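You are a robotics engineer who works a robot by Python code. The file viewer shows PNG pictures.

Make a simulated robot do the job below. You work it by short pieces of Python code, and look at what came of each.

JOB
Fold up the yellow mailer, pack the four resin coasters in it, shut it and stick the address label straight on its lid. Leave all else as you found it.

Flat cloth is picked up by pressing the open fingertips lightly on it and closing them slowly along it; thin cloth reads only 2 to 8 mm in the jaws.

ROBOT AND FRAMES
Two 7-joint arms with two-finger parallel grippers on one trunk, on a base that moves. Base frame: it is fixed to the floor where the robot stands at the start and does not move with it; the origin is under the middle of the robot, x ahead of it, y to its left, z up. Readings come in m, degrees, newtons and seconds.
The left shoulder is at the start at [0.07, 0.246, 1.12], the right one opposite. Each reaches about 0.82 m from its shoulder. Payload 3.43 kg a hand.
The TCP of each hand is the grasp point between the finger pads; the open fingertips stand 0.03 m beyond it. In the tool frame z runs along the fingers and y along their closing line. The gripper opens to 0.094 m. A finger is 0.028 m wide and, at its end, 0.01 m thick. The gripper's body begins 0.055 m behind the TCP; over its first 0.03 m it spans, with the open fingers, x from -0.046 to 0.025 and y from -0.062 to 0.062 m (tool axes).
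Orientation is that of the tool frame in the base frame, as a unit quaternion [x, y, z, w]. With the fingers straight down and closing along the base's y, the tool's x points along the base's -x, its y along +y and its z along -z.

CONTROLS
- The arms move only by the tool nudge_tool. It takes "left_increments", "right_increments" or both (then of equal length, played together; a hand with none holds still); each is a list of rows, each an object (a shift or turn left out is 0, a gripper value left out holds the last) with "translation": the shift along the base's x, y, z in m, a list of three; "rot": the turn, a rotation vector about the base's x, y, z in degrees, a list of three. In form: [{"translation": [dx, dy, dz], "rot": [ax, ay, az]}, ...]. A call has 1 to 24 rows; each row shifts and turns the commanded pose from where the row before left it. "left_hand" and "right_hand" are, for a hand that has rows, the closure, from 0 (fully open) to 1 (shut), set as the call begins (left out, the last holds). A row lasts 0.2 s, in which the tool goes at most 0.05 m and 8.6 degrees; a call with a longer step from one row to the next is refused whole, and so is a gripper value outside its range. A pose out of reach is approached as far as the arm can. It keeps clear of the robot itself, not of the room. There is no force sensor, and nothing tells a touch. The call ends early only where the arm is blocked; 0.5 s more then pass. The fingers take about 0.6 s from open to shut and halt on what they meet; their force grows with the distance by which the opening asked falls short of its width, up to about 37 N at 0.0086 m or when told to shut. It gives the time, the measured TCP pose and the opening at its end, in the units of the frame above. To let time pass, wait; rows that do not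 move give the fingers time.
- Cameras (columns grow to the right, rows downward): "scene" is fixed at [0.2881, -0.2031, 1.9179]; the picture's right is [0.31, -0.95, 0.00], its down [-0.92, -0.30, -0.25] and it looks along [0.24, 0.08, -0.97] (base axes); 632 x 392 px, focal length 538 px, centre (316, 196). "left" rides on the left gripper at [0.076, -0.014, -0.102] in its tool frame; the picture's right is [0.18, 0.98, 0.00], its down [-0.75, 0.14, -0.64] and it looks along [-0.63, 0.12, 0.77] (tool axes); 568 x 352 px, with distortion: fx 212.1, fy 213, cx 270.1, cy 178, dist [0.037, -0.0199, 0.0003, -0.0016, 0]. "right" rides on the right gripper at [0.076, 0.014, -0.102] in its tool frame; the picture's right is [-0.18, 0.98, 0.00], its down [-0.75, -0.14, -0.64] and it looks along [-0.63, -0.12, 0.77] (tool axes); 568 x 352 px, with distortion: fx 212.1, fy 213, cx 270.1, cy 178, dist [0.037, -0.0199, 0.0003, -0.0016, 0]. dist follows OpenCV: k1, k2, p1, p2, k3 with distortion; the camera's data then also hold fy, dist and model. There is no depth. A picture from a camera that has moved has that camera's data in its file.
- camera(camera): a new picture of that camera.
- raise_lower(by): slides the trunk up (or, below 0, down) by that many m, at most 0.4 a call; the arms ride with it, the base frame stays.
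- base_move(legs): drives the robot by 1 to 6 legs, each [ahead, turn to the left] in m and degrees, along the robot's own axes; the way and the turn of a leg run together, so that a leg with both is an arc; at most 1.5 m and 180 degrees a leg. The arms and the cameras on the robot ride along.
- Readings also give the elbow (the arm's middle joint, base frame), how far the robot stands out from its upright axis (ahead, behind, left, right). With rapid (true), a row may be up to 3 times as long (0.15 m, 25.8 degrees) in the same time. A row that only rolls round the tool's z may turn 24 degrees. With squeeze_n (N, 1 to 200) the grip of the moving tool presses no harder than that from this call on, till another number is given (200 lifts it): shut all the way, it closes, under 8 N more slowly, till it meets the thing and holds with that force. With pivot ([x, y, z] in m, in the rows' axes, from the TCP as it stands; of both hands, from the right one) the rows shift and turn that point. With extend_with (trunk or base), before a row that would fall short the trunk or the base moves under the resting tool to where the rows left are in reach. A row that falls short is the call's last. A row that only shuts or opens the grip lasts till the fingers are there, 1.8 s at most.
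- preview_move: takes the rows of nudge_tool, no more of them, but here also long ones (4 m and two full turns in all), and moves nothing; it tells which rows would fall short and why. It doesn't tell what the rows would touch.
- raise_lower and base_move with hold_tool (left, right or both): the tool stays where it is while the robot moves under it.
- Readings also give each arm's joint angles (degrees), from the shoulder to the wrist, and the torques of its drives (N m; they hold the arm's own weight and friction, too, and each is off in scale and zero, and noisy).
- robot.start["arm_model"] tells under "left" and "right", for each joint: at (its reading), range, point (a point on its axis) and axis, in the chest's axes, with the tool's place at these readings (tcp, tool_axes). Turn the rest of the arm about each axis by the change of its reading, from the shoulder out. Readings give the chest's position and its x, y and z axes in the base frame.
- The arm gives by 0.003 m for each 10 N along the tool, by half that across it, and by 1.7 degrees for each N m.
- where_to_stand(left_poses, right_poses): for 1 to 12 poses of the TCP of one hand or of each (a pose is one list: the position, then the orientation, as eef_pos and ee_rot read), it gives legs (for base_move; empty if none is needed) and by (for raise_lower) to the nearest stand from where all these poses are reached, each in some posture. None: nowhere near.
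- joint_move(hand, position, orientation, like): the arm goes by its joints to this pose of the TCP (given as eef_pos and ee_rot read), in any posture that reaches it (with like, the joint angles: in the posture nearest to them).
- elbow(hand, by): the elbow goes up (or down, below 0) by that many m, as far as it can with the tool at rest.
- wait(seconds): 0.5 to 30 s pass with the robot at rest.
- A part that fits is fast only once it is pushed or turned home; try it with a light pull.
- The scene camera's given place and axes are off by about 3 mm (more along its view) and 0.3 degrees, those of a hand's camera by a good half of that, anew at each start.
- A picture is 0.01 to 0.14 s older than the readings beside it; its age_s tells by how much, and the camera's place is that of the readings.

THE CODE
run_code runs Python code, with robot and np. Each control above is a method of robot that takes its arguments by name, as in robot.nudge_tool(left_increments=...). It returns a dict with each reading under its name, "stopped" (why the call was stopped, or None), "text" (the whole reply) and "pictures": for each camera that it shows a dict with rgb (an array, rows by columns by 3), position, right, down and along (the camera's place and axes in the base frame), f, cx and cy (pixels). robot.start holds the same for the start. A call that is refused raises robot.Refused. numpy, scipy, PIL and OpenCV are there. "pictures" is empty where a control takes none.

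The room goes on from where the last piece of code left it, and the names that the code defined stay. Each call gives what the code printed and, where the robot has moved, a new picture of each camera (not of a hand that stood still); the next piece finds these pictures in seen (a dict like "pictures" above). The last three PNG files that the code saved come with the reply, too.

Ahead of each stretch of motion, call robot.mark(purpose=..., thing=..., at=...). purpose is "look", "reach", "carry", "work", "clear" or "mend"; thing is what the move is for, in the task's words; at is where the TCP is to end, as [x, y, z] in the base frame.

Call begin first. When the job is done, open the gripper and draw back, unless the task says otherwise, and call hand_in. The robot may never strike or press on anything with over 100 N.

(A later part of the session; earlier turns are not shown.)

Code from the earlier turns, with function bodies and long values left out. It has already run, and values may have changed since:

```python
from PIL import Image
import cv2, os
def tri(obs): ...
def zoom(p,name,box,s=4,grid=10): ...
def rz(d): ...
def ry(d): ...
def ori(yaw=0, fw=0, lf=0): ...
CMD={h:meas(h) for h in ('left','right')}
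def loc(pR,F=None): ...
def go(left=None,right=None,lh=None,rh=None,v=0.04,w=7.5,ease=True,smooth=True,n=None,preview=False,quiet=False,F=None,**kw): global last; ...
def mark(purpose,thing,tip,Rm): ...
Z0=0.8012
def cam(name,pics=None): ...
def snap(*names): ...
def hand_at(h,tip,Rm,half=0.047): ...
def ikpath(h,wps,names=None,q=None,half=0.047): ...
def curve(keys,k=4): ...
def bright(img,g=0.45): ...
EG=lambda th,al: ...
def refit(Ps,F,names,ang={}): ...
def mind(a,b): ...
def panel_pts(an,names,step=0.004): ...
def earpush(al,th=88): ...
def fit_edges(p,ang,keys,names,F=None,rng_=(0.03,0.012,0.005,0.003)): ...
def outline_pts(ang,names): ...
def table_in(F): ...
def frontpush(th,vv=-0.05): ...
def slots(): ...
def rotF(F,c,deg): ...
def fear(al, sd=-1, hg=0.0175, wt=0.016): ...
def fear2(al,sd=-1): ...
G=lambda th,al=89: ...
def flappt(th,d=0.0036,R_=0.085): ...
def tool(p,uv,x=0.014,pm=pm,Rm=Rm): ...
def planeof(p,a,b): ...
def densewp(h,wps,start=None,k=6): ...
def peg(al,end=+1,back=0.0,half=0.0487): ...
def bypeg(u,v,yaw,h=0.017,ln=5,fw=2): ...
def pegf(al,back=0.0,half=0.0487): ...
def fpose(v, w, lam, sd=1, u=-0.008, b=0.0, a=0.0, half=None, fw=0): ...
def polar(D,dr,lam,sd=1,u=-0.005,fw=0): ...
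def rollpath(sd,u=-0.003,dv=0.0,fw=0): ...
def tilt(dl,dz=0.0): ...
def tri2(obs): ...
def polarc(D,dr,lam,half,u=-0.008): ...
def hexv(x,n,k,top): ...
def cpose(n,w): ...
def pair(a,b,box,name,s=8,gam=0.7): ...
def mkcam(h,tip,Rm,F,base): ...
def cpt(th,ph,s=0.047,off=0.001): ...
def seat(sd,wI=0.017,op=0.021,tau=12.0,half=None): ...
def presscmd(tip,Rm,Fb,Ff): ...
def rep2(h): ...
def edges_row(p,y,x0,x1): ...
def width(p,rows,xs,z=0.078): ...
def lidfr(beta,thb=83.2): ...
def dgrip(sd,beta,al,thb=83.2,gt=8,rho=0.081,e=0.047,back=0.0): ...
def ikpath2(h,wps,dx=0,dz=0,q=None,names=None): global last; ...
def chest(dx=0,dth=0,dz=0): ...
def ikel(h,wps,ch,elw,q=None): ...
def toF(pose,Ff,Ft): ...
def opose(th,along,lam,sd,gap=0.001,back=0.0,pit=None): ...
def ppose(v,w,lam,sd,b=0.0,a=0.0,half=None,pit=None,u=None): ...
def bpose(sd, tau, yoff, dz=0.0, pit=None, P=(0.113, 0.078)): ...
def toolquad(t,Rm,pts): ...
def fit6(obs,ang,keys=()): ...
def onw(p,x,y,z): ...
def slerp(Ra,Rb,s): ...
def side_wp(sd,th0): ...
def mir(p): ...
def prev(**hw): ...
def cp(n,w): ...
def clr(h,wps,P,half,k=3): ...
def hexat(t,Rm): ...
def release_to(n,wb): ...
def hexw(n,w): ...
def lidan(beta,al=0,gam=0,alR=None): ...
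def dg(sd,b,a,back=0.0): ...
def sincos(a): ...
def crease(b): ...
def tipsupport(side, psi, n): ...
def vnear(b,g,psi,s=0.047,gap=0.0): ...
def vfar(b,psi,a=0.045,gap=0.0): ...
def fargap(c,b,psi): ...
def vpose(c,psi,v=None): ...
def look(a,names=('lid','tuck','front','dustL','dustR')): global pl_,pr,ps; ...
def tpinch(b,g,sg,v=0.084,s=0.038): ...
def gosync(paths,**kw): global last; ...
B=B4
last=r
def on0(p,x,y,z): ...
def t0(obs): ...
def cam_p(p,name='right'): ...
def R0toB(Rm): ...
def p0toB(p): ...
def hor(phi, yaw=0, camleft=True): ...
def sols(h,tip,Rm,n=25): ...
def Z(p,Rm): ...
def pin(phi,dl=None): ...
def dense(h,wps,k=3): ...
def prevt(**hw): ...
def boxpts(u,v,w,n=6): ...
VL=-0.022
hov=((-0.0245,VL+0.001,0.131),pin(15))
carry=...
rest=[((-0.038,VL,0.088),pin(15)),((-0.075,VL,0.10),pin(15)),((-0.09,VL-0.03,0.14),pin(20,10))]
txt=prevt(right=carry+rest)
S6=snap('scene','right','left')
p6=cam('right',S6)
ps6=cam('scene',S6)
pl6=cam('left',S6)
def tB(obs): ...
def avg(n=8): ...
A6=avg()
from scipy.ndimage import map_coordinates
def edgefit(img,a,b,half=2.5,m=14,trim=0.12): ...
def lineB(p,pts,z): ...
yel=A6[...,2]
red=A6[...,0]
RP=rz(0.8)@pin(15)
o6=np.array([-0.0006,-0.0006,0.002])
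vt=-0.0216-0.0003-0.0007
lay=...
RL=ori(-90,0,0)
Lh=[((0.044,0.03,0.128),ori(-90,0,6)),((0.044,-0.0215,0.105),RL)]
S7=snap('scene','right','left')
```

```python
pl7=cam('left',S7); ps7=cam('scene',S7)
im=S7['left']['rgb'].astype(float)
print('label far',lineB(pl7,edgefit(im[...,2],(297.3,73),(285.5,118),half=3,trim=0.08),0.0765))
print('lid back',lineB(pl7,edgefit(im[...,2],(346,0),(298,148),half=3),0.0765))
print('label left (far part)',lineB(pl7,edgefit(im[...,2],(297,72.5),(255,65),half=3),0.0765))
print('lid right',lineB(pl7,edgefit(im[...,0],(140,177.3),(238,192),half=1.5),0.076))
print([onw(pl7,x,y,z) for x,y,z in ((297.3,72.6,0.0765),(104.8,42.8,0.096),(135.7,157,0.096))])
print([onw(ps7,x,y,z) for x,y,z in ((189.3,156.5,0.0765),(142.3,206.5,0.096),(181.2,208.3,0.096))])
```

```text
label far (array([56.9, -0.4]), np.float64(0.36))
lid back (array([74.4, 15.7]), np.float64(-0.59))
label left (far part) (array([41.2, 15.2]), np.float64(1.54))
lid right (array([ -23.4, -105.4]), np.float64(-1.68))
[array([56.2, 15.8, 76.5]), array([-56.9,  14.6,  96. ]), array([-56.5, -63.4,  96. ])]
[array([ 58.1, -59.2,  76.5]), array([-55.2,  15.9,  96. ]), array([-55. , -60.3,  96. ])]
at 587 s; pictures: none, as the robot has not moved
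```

```python
VP=-0.0205
pz=((0.0485,VP,0.0728),RL)
mark('work','address label',*pz)
go(left=[((0.048,VP,0.088),RL),pz],n=7)
rep2('left')
S8=snap('scene','right','left')
zoom(S8['right'],'b.png',(200,0,380,180),s=5,grid=10)
zoom(S8['left'],'c.png',(90,0,380,220),s=4,grid=10)
```

```text
left tip [ 47.  -22.4  75.9] meas-cmd [-1.5 -1.9  3.1] rot [-0.  -0.3 -0.1] open 0.0001 q [108.  11.  58.  71. -38. -84. -16.] tq [14.75, 0.82, 6.41, -3.45, -0.21, -0.09, -0.07]
force [-11. -13.  10.] moment [-0.02 -0.19 -0.04] block edge [ 46.4 -68.4 165.9]
at 589 s; pictures: scene, left, b.png, c.png
```

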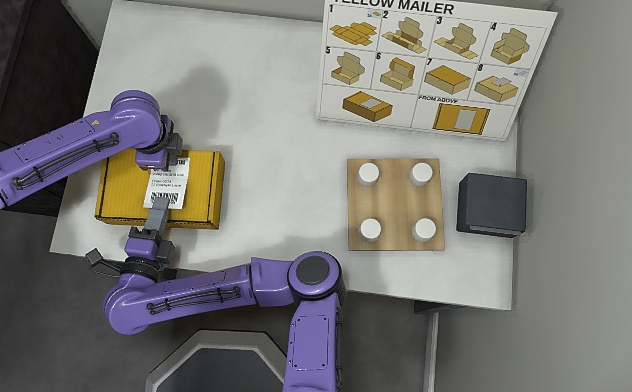

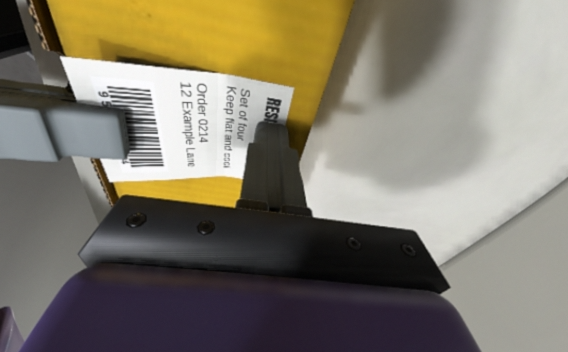

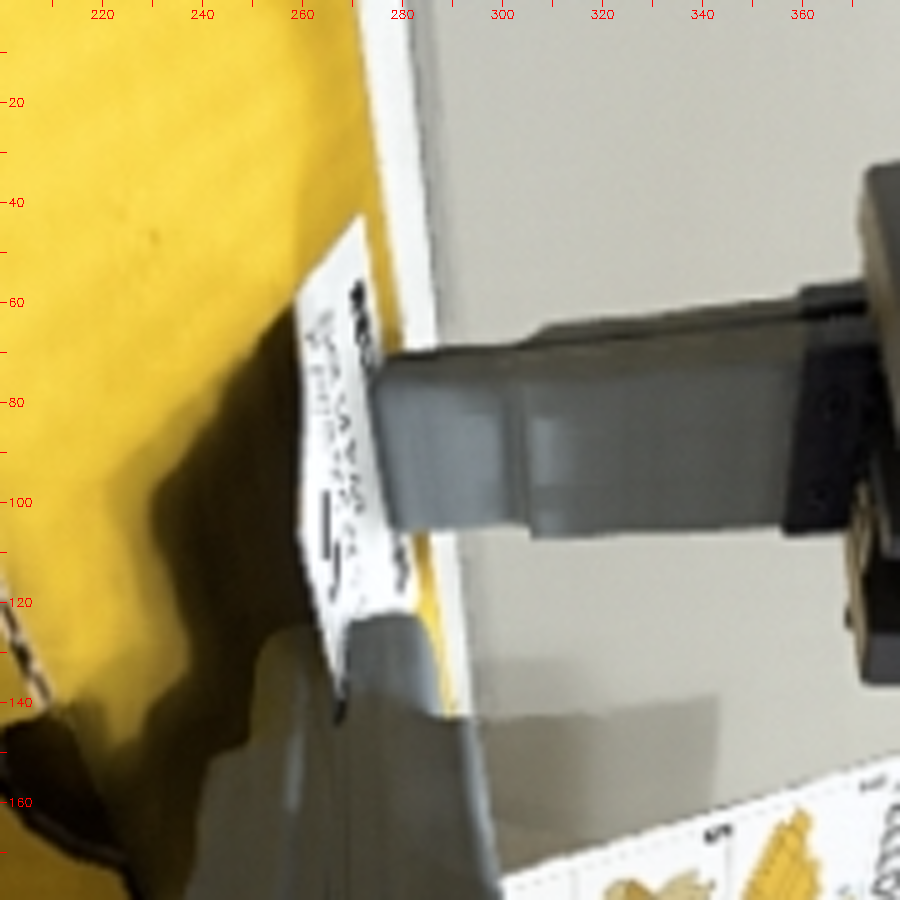

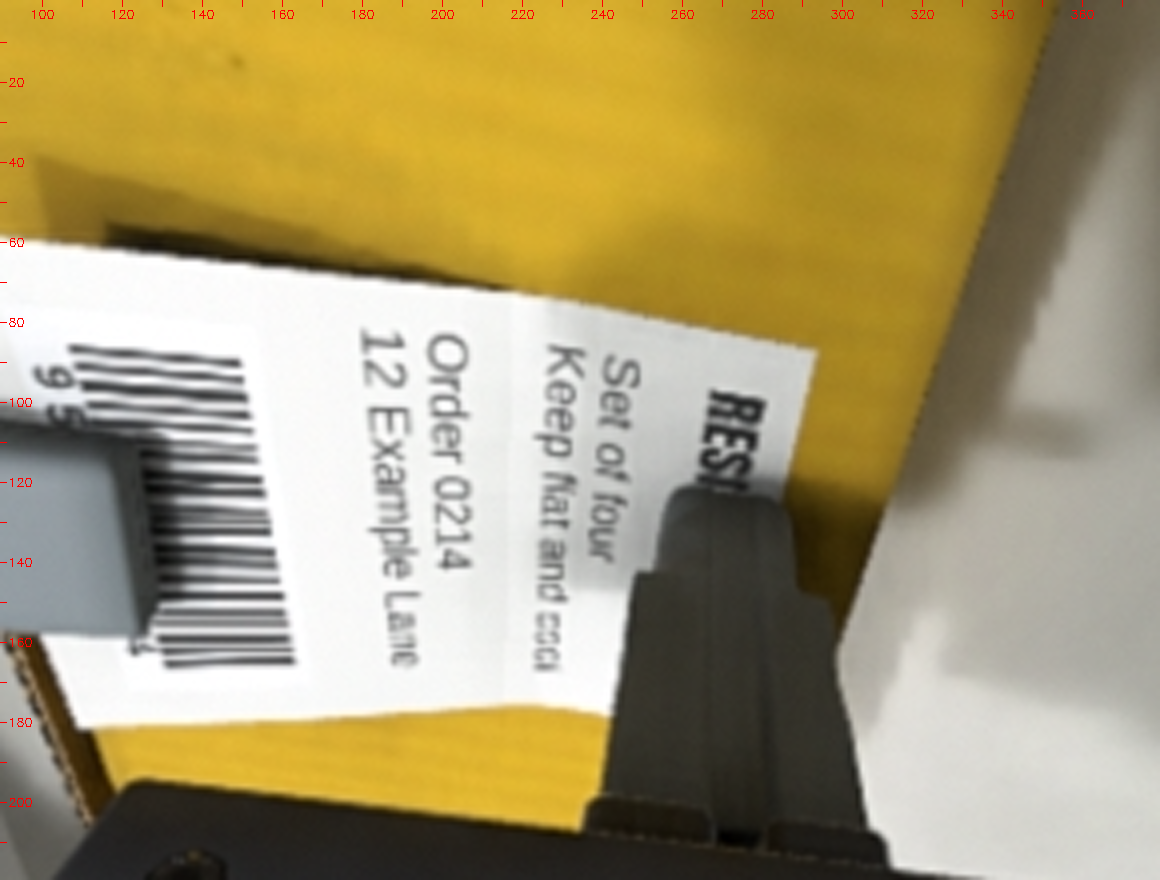

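```python
tr,Rr=loc(CMD['right'])
out=[(tr+[-0.018,0,0.006],Rr),(tr+[-0.040,-0.002,0.014],rz(2)@Rr),((-0.11,-0.07,0.135),rz(14)@pin(20))]
txt=prevt(right=out); print(txt); assert txt.startswith('every')
mark('clear','address label',*out[-1])
go(right=[(tr+[0,0,0.0015],Rr)],rh=0.91,n=2)
go(right=out,n=12)
S9=snap('scene','right','left')
zoom(S9['right'],'b.png',(150,0,400,180),s=5,grid=10)
zoom(S9['left'],'c.png',(50,0,380,220),s=4,grid=10)
```

```text
every row is in reach
right tip [-37.8 -21.9  92. ] meas-cmd [-1.8  0.1  1. ] rot [ 0.1 -0.1  0. ] open 0.0083 q [ 65.   8.  80. 108. -62. 136. -44.] tq [12.09, -3.37, 8.16, 3.23, -0.97, -0.47, 0.02]
right tip [-110.3  -69.2  135.4] meas-cmd [-0.3  0.8  0.4] rot [-0.3 -0.1  0.1] open 0.0083 q [ 69.  25.  80. 137. -57. 135. -48.] tq [9.44, -1.42, 6.8, 3.0, -0.91, -0.65, 0.11]
at 593 s; pictures: scene, right, b.png, c.png
```

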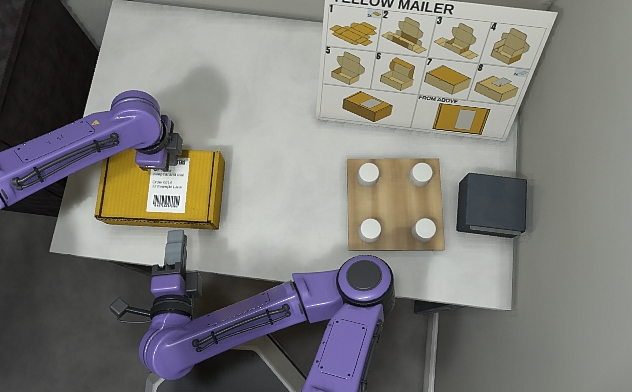

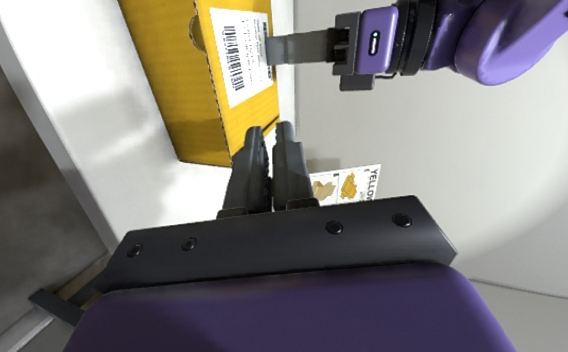

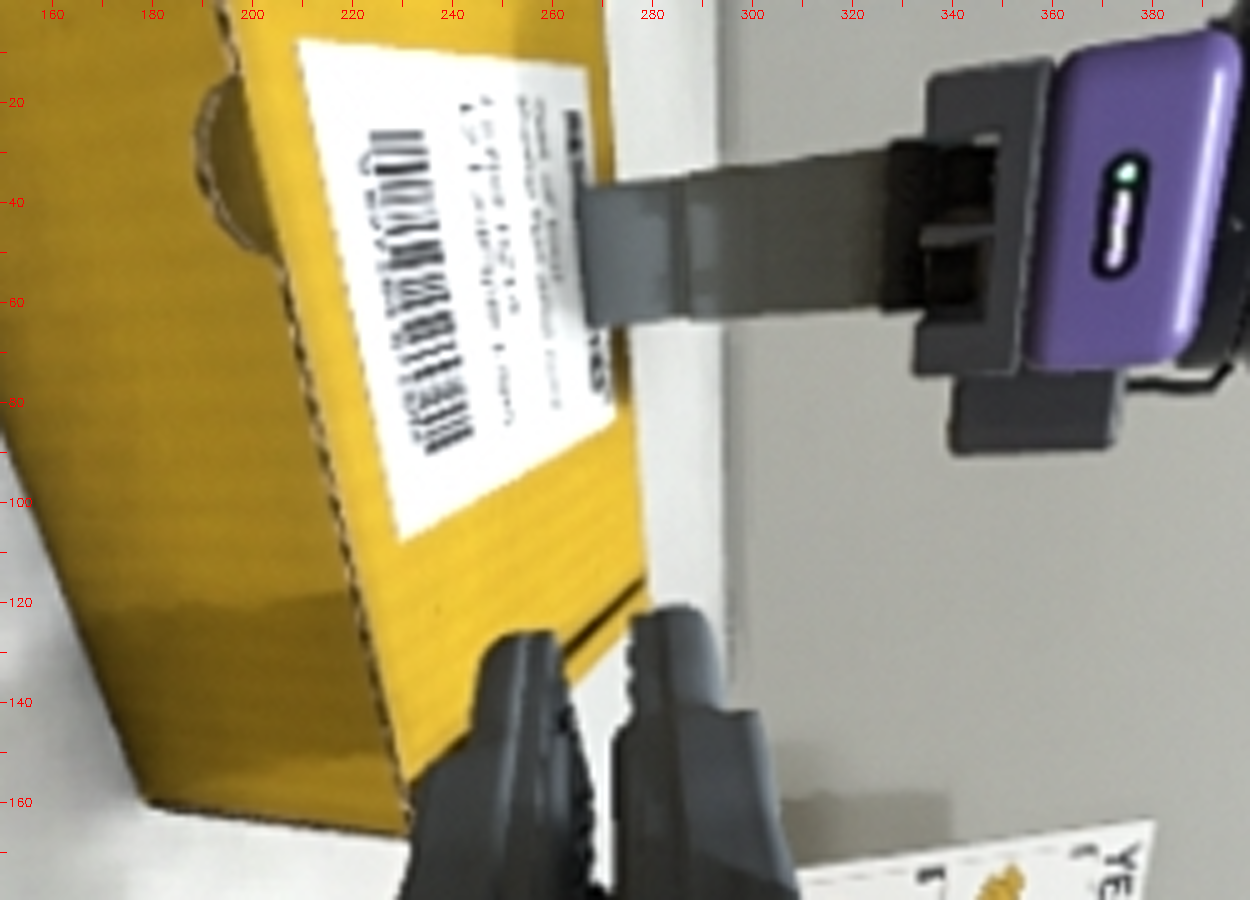

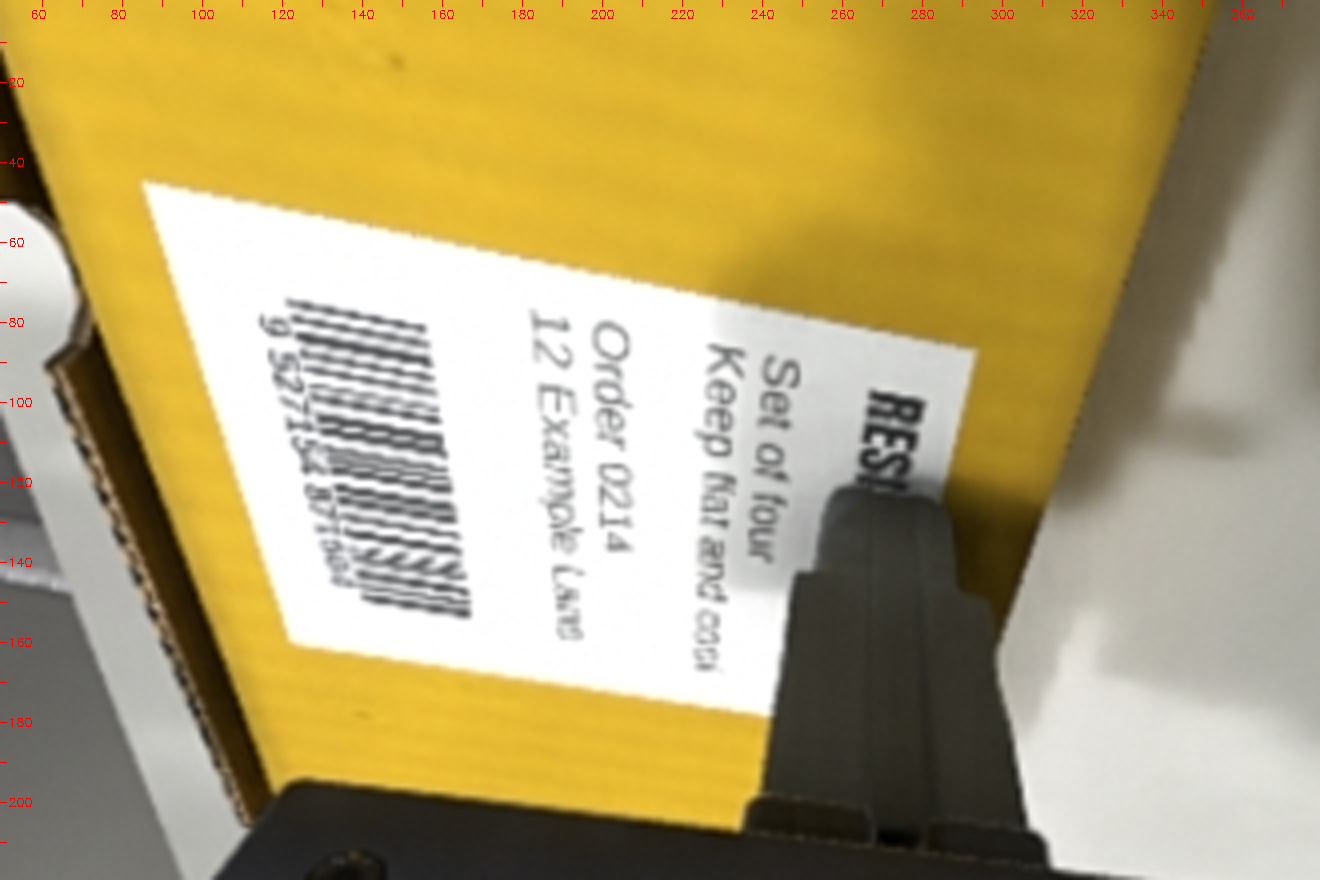

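```python
def surf(u): return 0.0759-0.021*(0.047-u)
def dabs(us):
    t=loc(CMD['left'])[0]; wp=[]
    for u in us:
        uc=u+0.0015; s=surf(u)
        wp+=[(np.array([t[0],VP,s+0.004]),RL),(np.array([t[0]+0.3*(uc-t[0]),VP,s+0.008]),RL),(np.array([t[0]+0.9*(uc-t[0]),VP,s+0.007]),RL),(np.array([uc,VP,s+0.002]),RL),(np.array([uc,VP,s-0.0022]),RL),(np.array([uc,VP,s-0.0038]),RL),(np.array([uc,VP,s-0.0038]),RL)]
        t=wp[-1][0]
    return wp
wp=dabs([0.0285,0.0095,-0.0095])
mark('work','address label',*wp[-1])
gosync({'left':wp}); rep2('left')
S10=snap('scene','right','left')
zoom(S10['right'],'b.png',(150,0,400,180),s=5,grid=10)
```

```text
max step 1.480656978743799e-14 0.011443775600735982
left tip [ -9.  -22.9  74.4] meas-cmd [-1.  -2.4  3.5] rot [ 0.  -0.3 -0.1] open 0.0001 q [114.  16.  56.  88. -42. -78.  -9.] tq [13.86, 0.32, 6.78, -2.52, -0.15, -0.05, -0.07]
force [ -7. -16.  12.] moment [ 0.03 -0.15 -0.04] block edge [ -9.4 -69.  164.4]
at 597 s; pictures: scene, left, b.png
```

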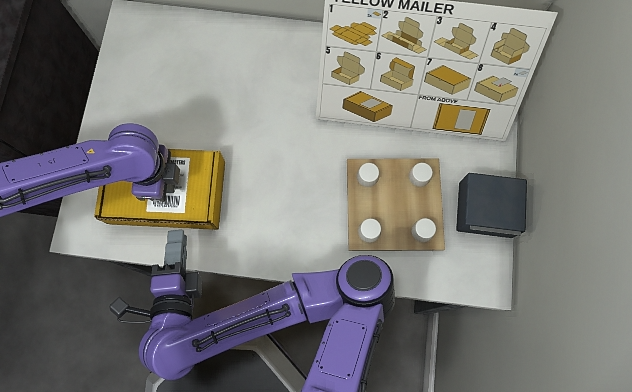

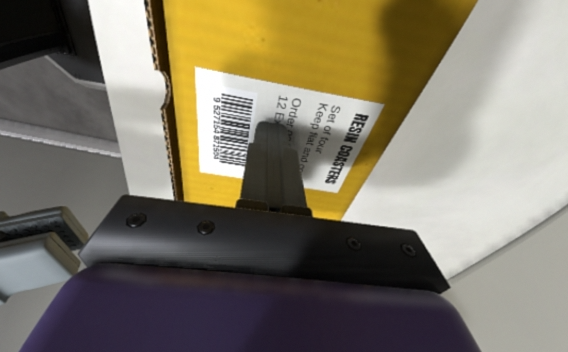

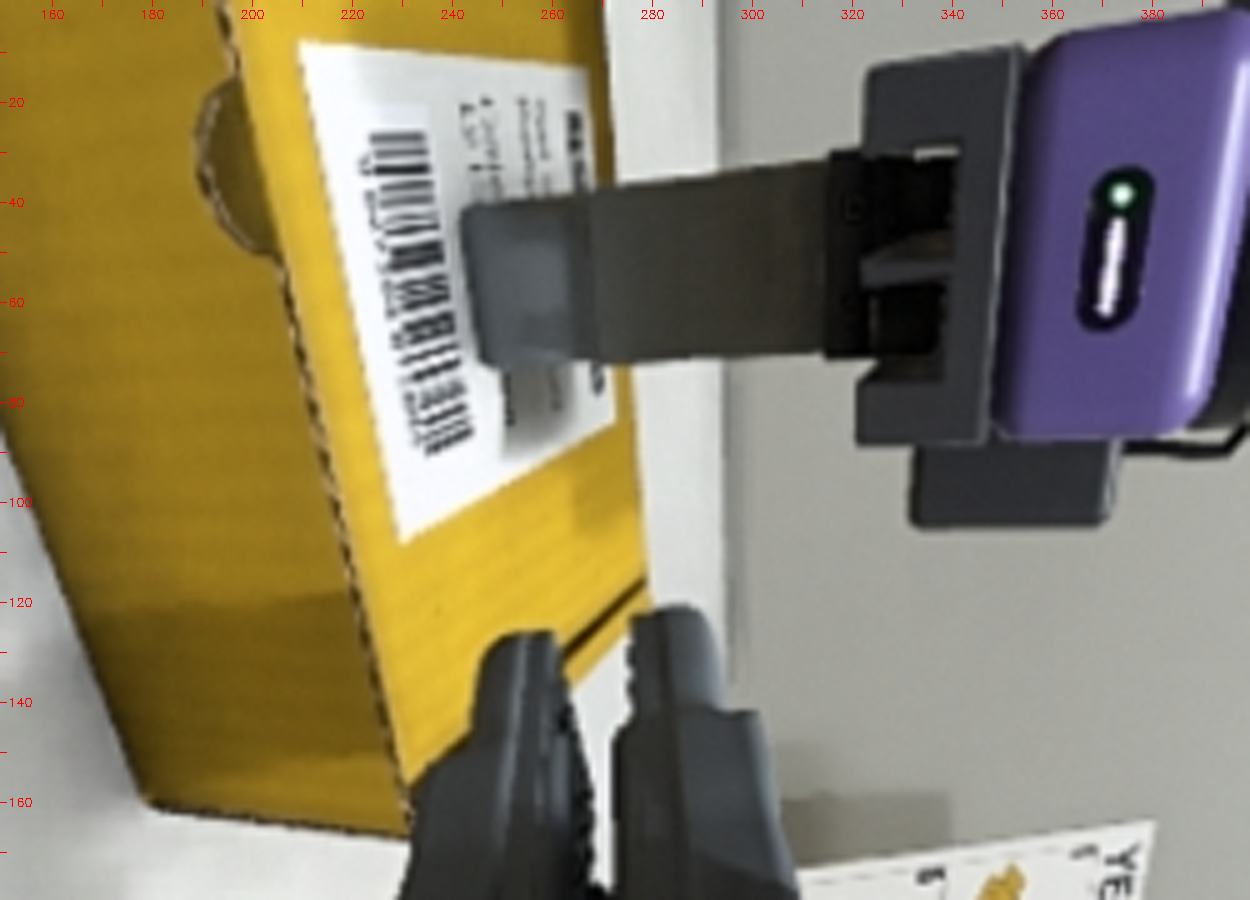

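```python
rp=[((-0.085,-0.14,0.165),rz(6)@pin(23)),((-0.01,-0.22,0.20),pin(26))]
txt=prevt(right=rp); print(txt)
PL=hand_at('left',*loc(CMD['left']),0.0); PL2=hand_at('left',(-0.0475,VP,0.072),RL,0.0)
print(clr('right',rp,PL,0.047),clr('right',rp,PL2,0.047)[-1])
BOXP=np.array([(a,b,0.077) for a in np.linspace(-0.08,0.075,16) for b in np.linspace(-0.12,0.12,25)])
print(clr('right',rp,BOXP,0.047))
```

```text
every row is in reach
[0.019, 0.036, 0.062, 0.086, 0.081, 0.071] 0.047
[0.043, 0.043, 0.045, 0.058, 0.084, 0.112]
at 597 s; pictures: scene
```

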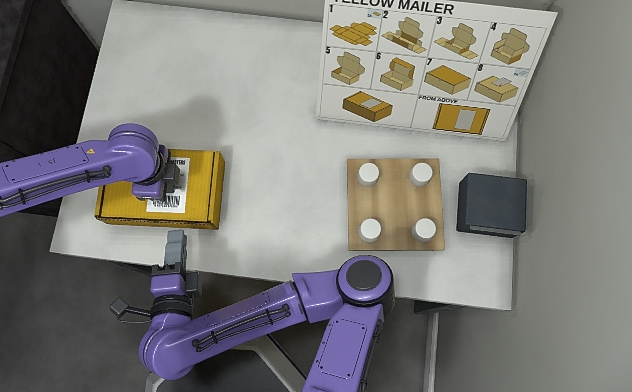

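```python
mark('clear','address label',*rp[-1])
go(right=rp,rh=0.1,n=9)
wp=dabs([-0.0285,-0.0475])
mark('work','address label',*wp[-1])
gosync({'left':wp}); rep2('left')
S11=snap('scene','right','left')
zoom(S11['left'],'c.png',(150,0,480,220),s=4,grid=10)
```

```text
right tip [  -8.1 -220.7  201.4] meas-cmd [ 1.9 -0.7  1.4] rot [-0.1 -0.   0.1] open 0.0845 q [ 68.  51. 106. 138. -24. 117. -50.] tq [10.68, 1.27, 7.9, 1.43, -0.86, -0.6, 0.06]
max step 0.0 0.011443775600735982
left tip [-48.5 -21.8  73.4] meas-cmd [-2.5 -1.3  3.3] rot [-0.  -0.3 -0.1] open 0.0001 q [117.  18.  55.  98. -45. -74.  -4.] tq [13.08, 0.13, 6.41, -1.94, -0.01, -0.04, -0.03]
force [-18.  -8.  11.] moment [-0.02 -0.19 -0.04] block edge [-49.1 -67.7 163.4]
at 602 s; pictures: scene, right, left, c.png
```

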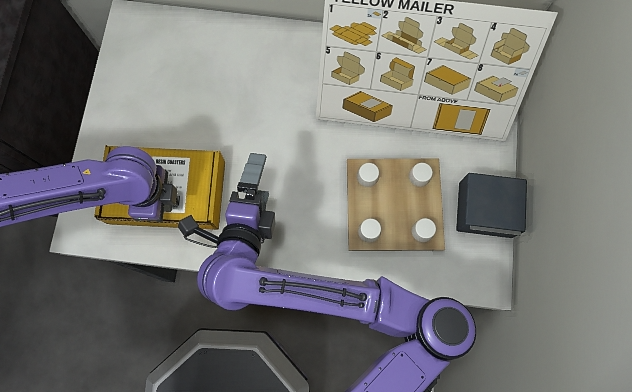

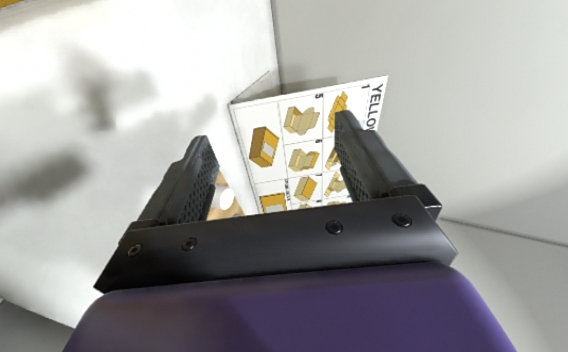

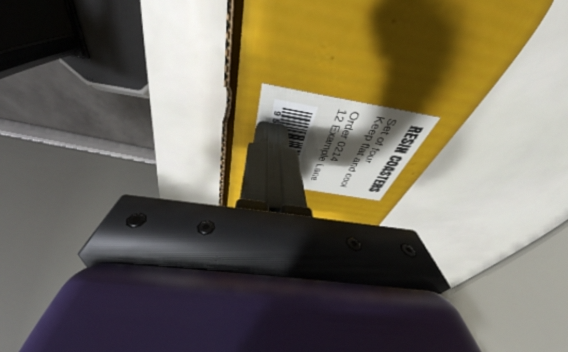

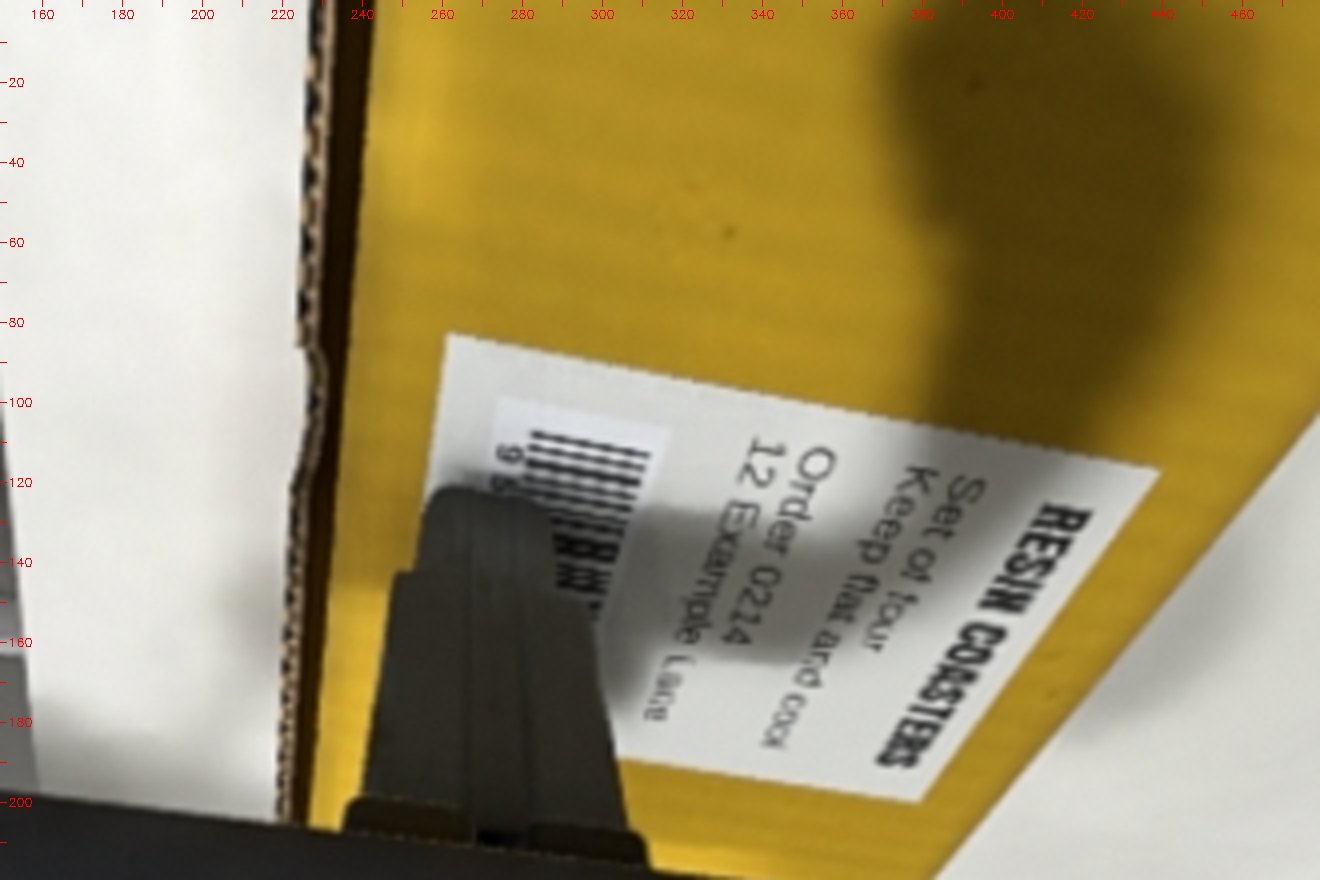

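```python
t=loc(CMD['left'])[0]
fin=[((-0.045,0.03,0.135),ori(-90,0,4)),((-0.03,0.16,0.19),ori(-90,0,10))]
txt=prevt(left=[(t+[0,0,0.025],RL)]+fin); print(txt); assert txt.startswith('every')
mark('clear','address label',*fin[-1])
go(left=[(t+[0,0,0.025],RL)],n=3)
go(left=fin,lh=0.0,n=8)
S12=snap('scene','right','left')
A12=avg(8)
zoom(A12.astype(np.uint8),'a.png',(85,135,235,240),s=8,grid=5)
zoom(S12['left'],'c.png',(150,40,420,230),s=4,grid=10)
ps12=cam('scene',S12); blue=A12[...,2]; red=A12[...,0]
cs=[(151.3,154.6),(189.3,156.5),(185.5,211),(146,209)]
print([onw(ps12,x,y,0.075) for x,y in cs])
for i,nm in enumerate(('far','right','near','left')): print('label',nm,lineB(ps12,edgefit(blue,cs[i],cs[(i+1)%4]),0.075))
print('lid back',lineB(ps12,edgefit(blue,(112,145.8),(213,151.2)),0.0765))
print('lid right',lineB(ps12,edgefit(red,(212.6,152),(206.2,220),half=1.2),0.075),'lid left',lineB(ps12,edgefit(red,(110,147),(100.8,215),half=1.2),0.075))
print('lid front',lineB(ps12,edgefit(red,(101,215.7),(205,220.6),half=1.2),0.074))
```

```text
every row is in reach
left tip [-45.2 -22.5  94.6] meas-cmd [ 0.8 -2.  -0.5] rot [ 0.  -0.3  0.1] open 0.0001 q [119.  19.  57.  98. -42. -78.  -4.] tq [14.78, 0.43, 7.88, -3.56, -0.03, -0.32, -0.09]
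left tip [-31.9 158.1 190.7] meas-cmd [-1.9 -1.9  0.7] rot [-0.  -0.3  0. ] open 0.0939 q [131.  54.  55. 103. -33. -93. -23.] tq [12.29, -4.39, 8.57, -3.17, -0.06, -0.19, -0.08]
[array([58.8, 19.1, 75. ]), array([ 58.6, -58.8,  75. ]), array([-55.3, -63.8,  75. ]), array([-55.2,  15. ,  75. ])]
label far (array([ 56.4, -20. ]), np.float64(0.73))
label right (array([  1.1, -60.3]), np.float64(1.17))
label near (array([-59. , -24.7]), np.float64(0.37))
label left (array([ 1.1, 16.3]), np.float64(1.04))
lid back (array([73.7, -2.5]), np.float64(0.14))
lid right (array([  -1.3, -106.7]), np.float64(0.55)) lid left (array([ -1.4, 104.3]), np.float64(1.1))
lid front (array([-73. ,  -0.9]), np.float64(0.77))
at 606 s; pictures: scene, left, a.png, c.png
```

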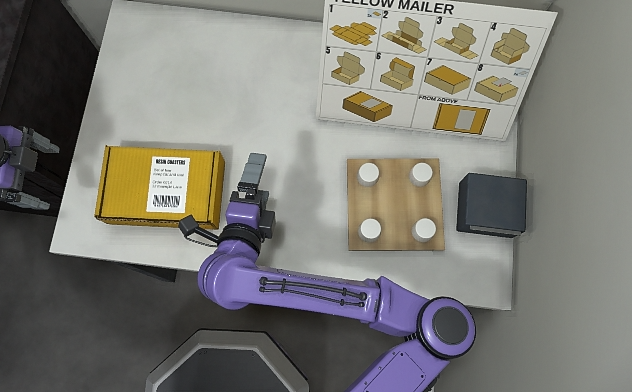

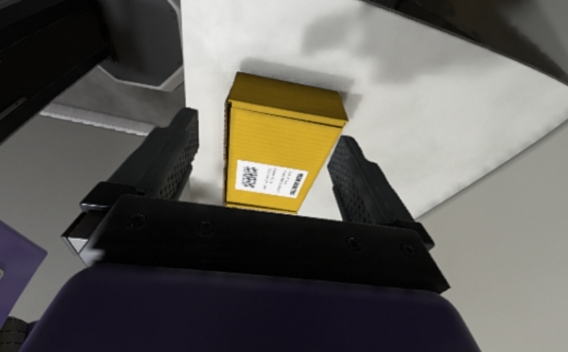

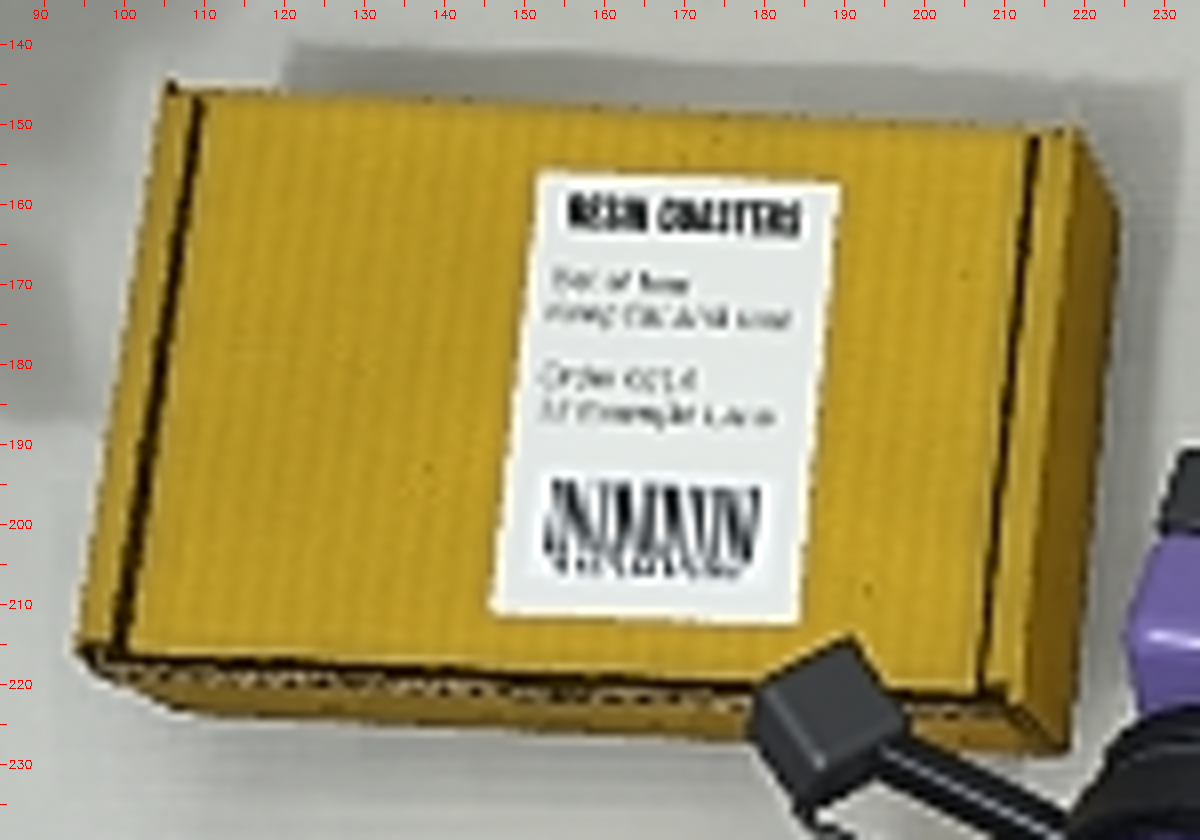

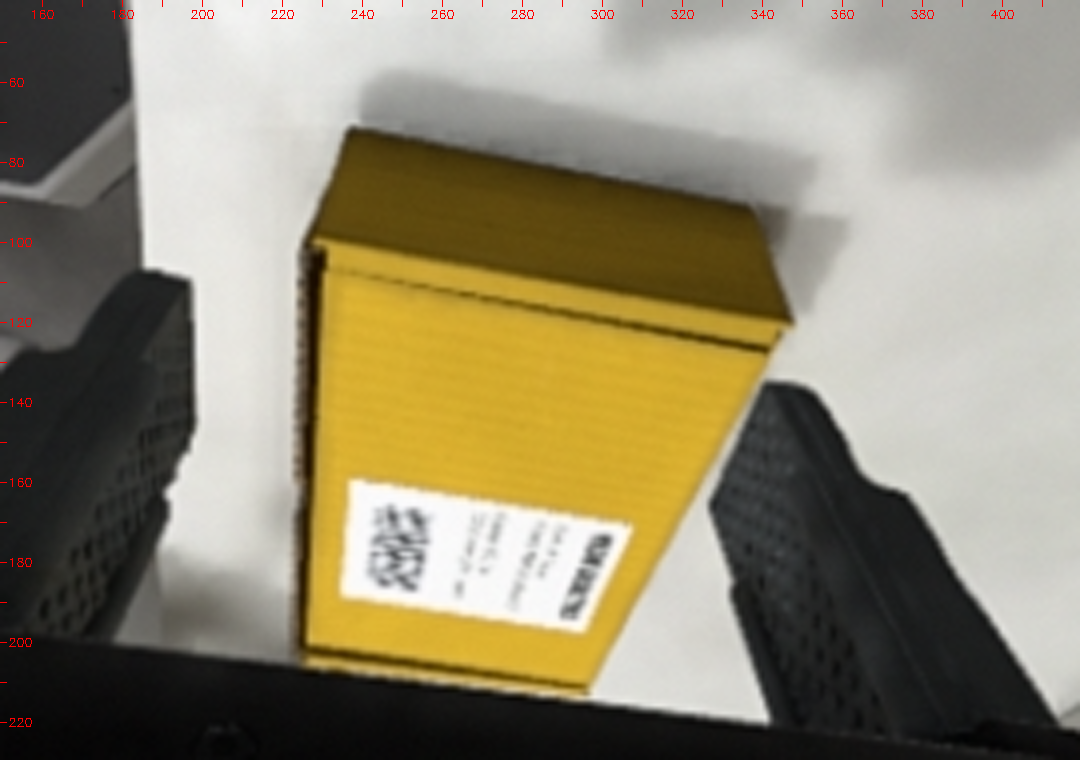

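```python
r=robot.wait(seconds=10); last=r
S13=snap('scene','left')
a=S12['left']['rgb'].astype(float); b=S13['left']['rgb'].astype(float)
print('left cam change',np.abs(cv2.GaussianBlur(a-b,(0,0),1))[60:215,215:355].max())
s0=robot.start['pictures']['scene']['rgb']
Image.fromarray(cv2.resize(np.vstack([s0,S13['scene']['rgb']]),None,fx=1.6,fy=1.6,interpolation=cv2.INTER_CUBIC)).save('a.png')
zoom(S13['left'],'c.png',(150,40,420,230),s=4,grid=10)
```

```text
left cam change 48.68834788700255
at 616 s; pictures: scene, a.png, c.png
```

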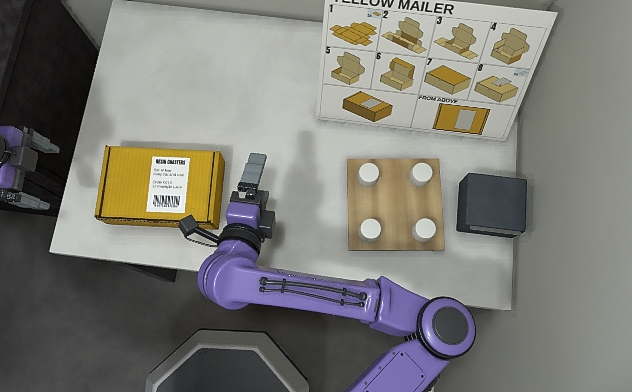

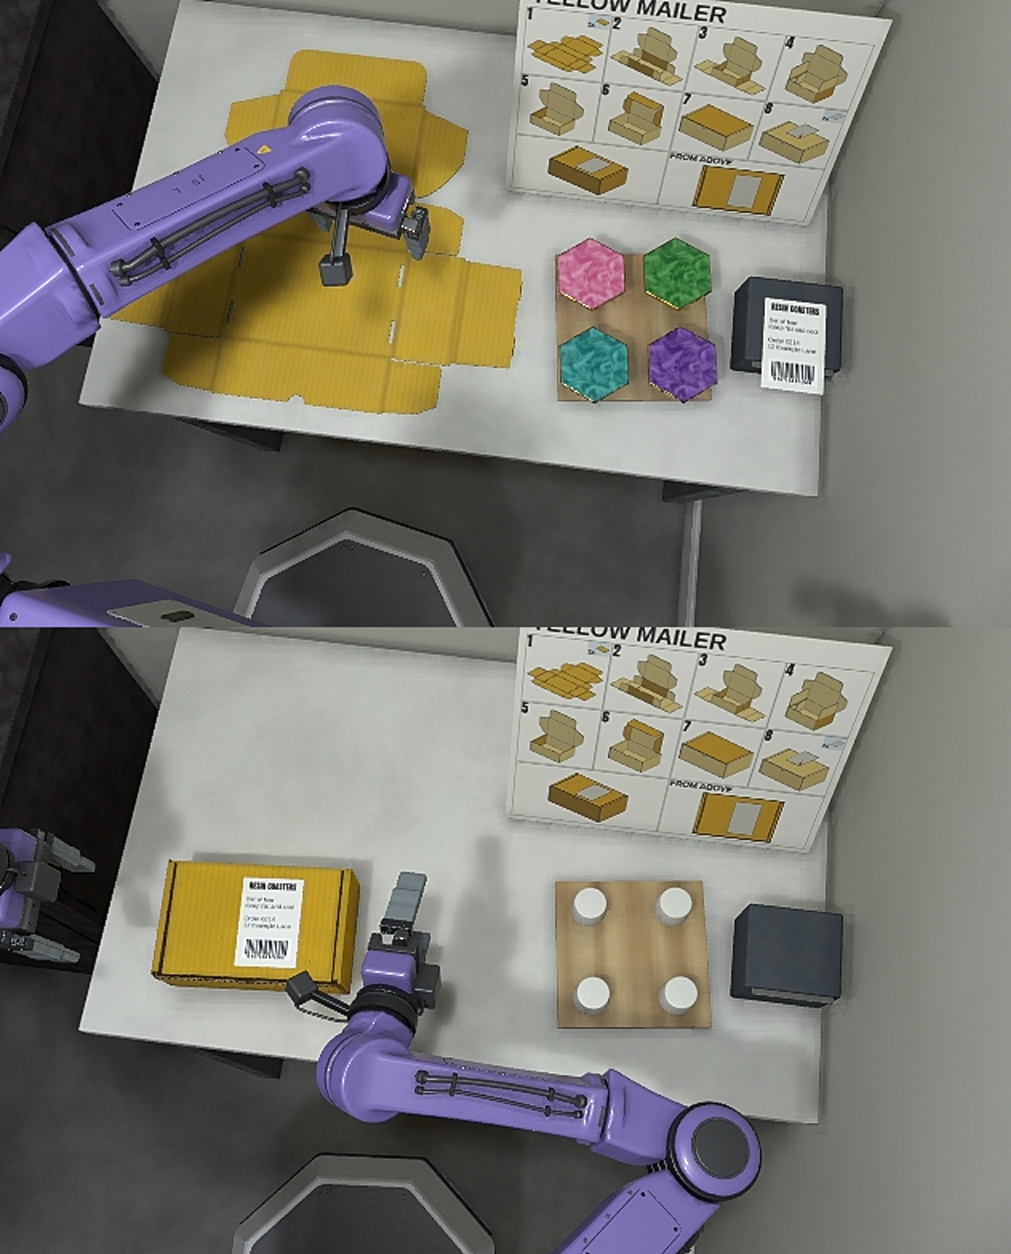

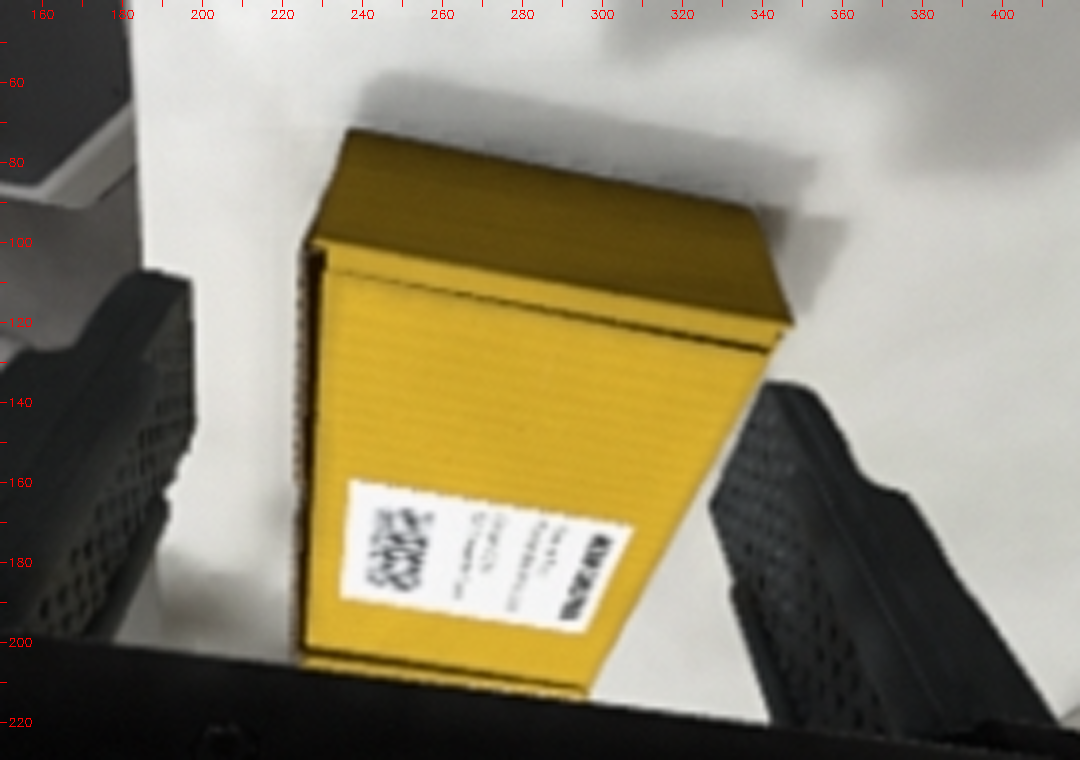

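Request:
hand_in()

```text
Handed in.
```

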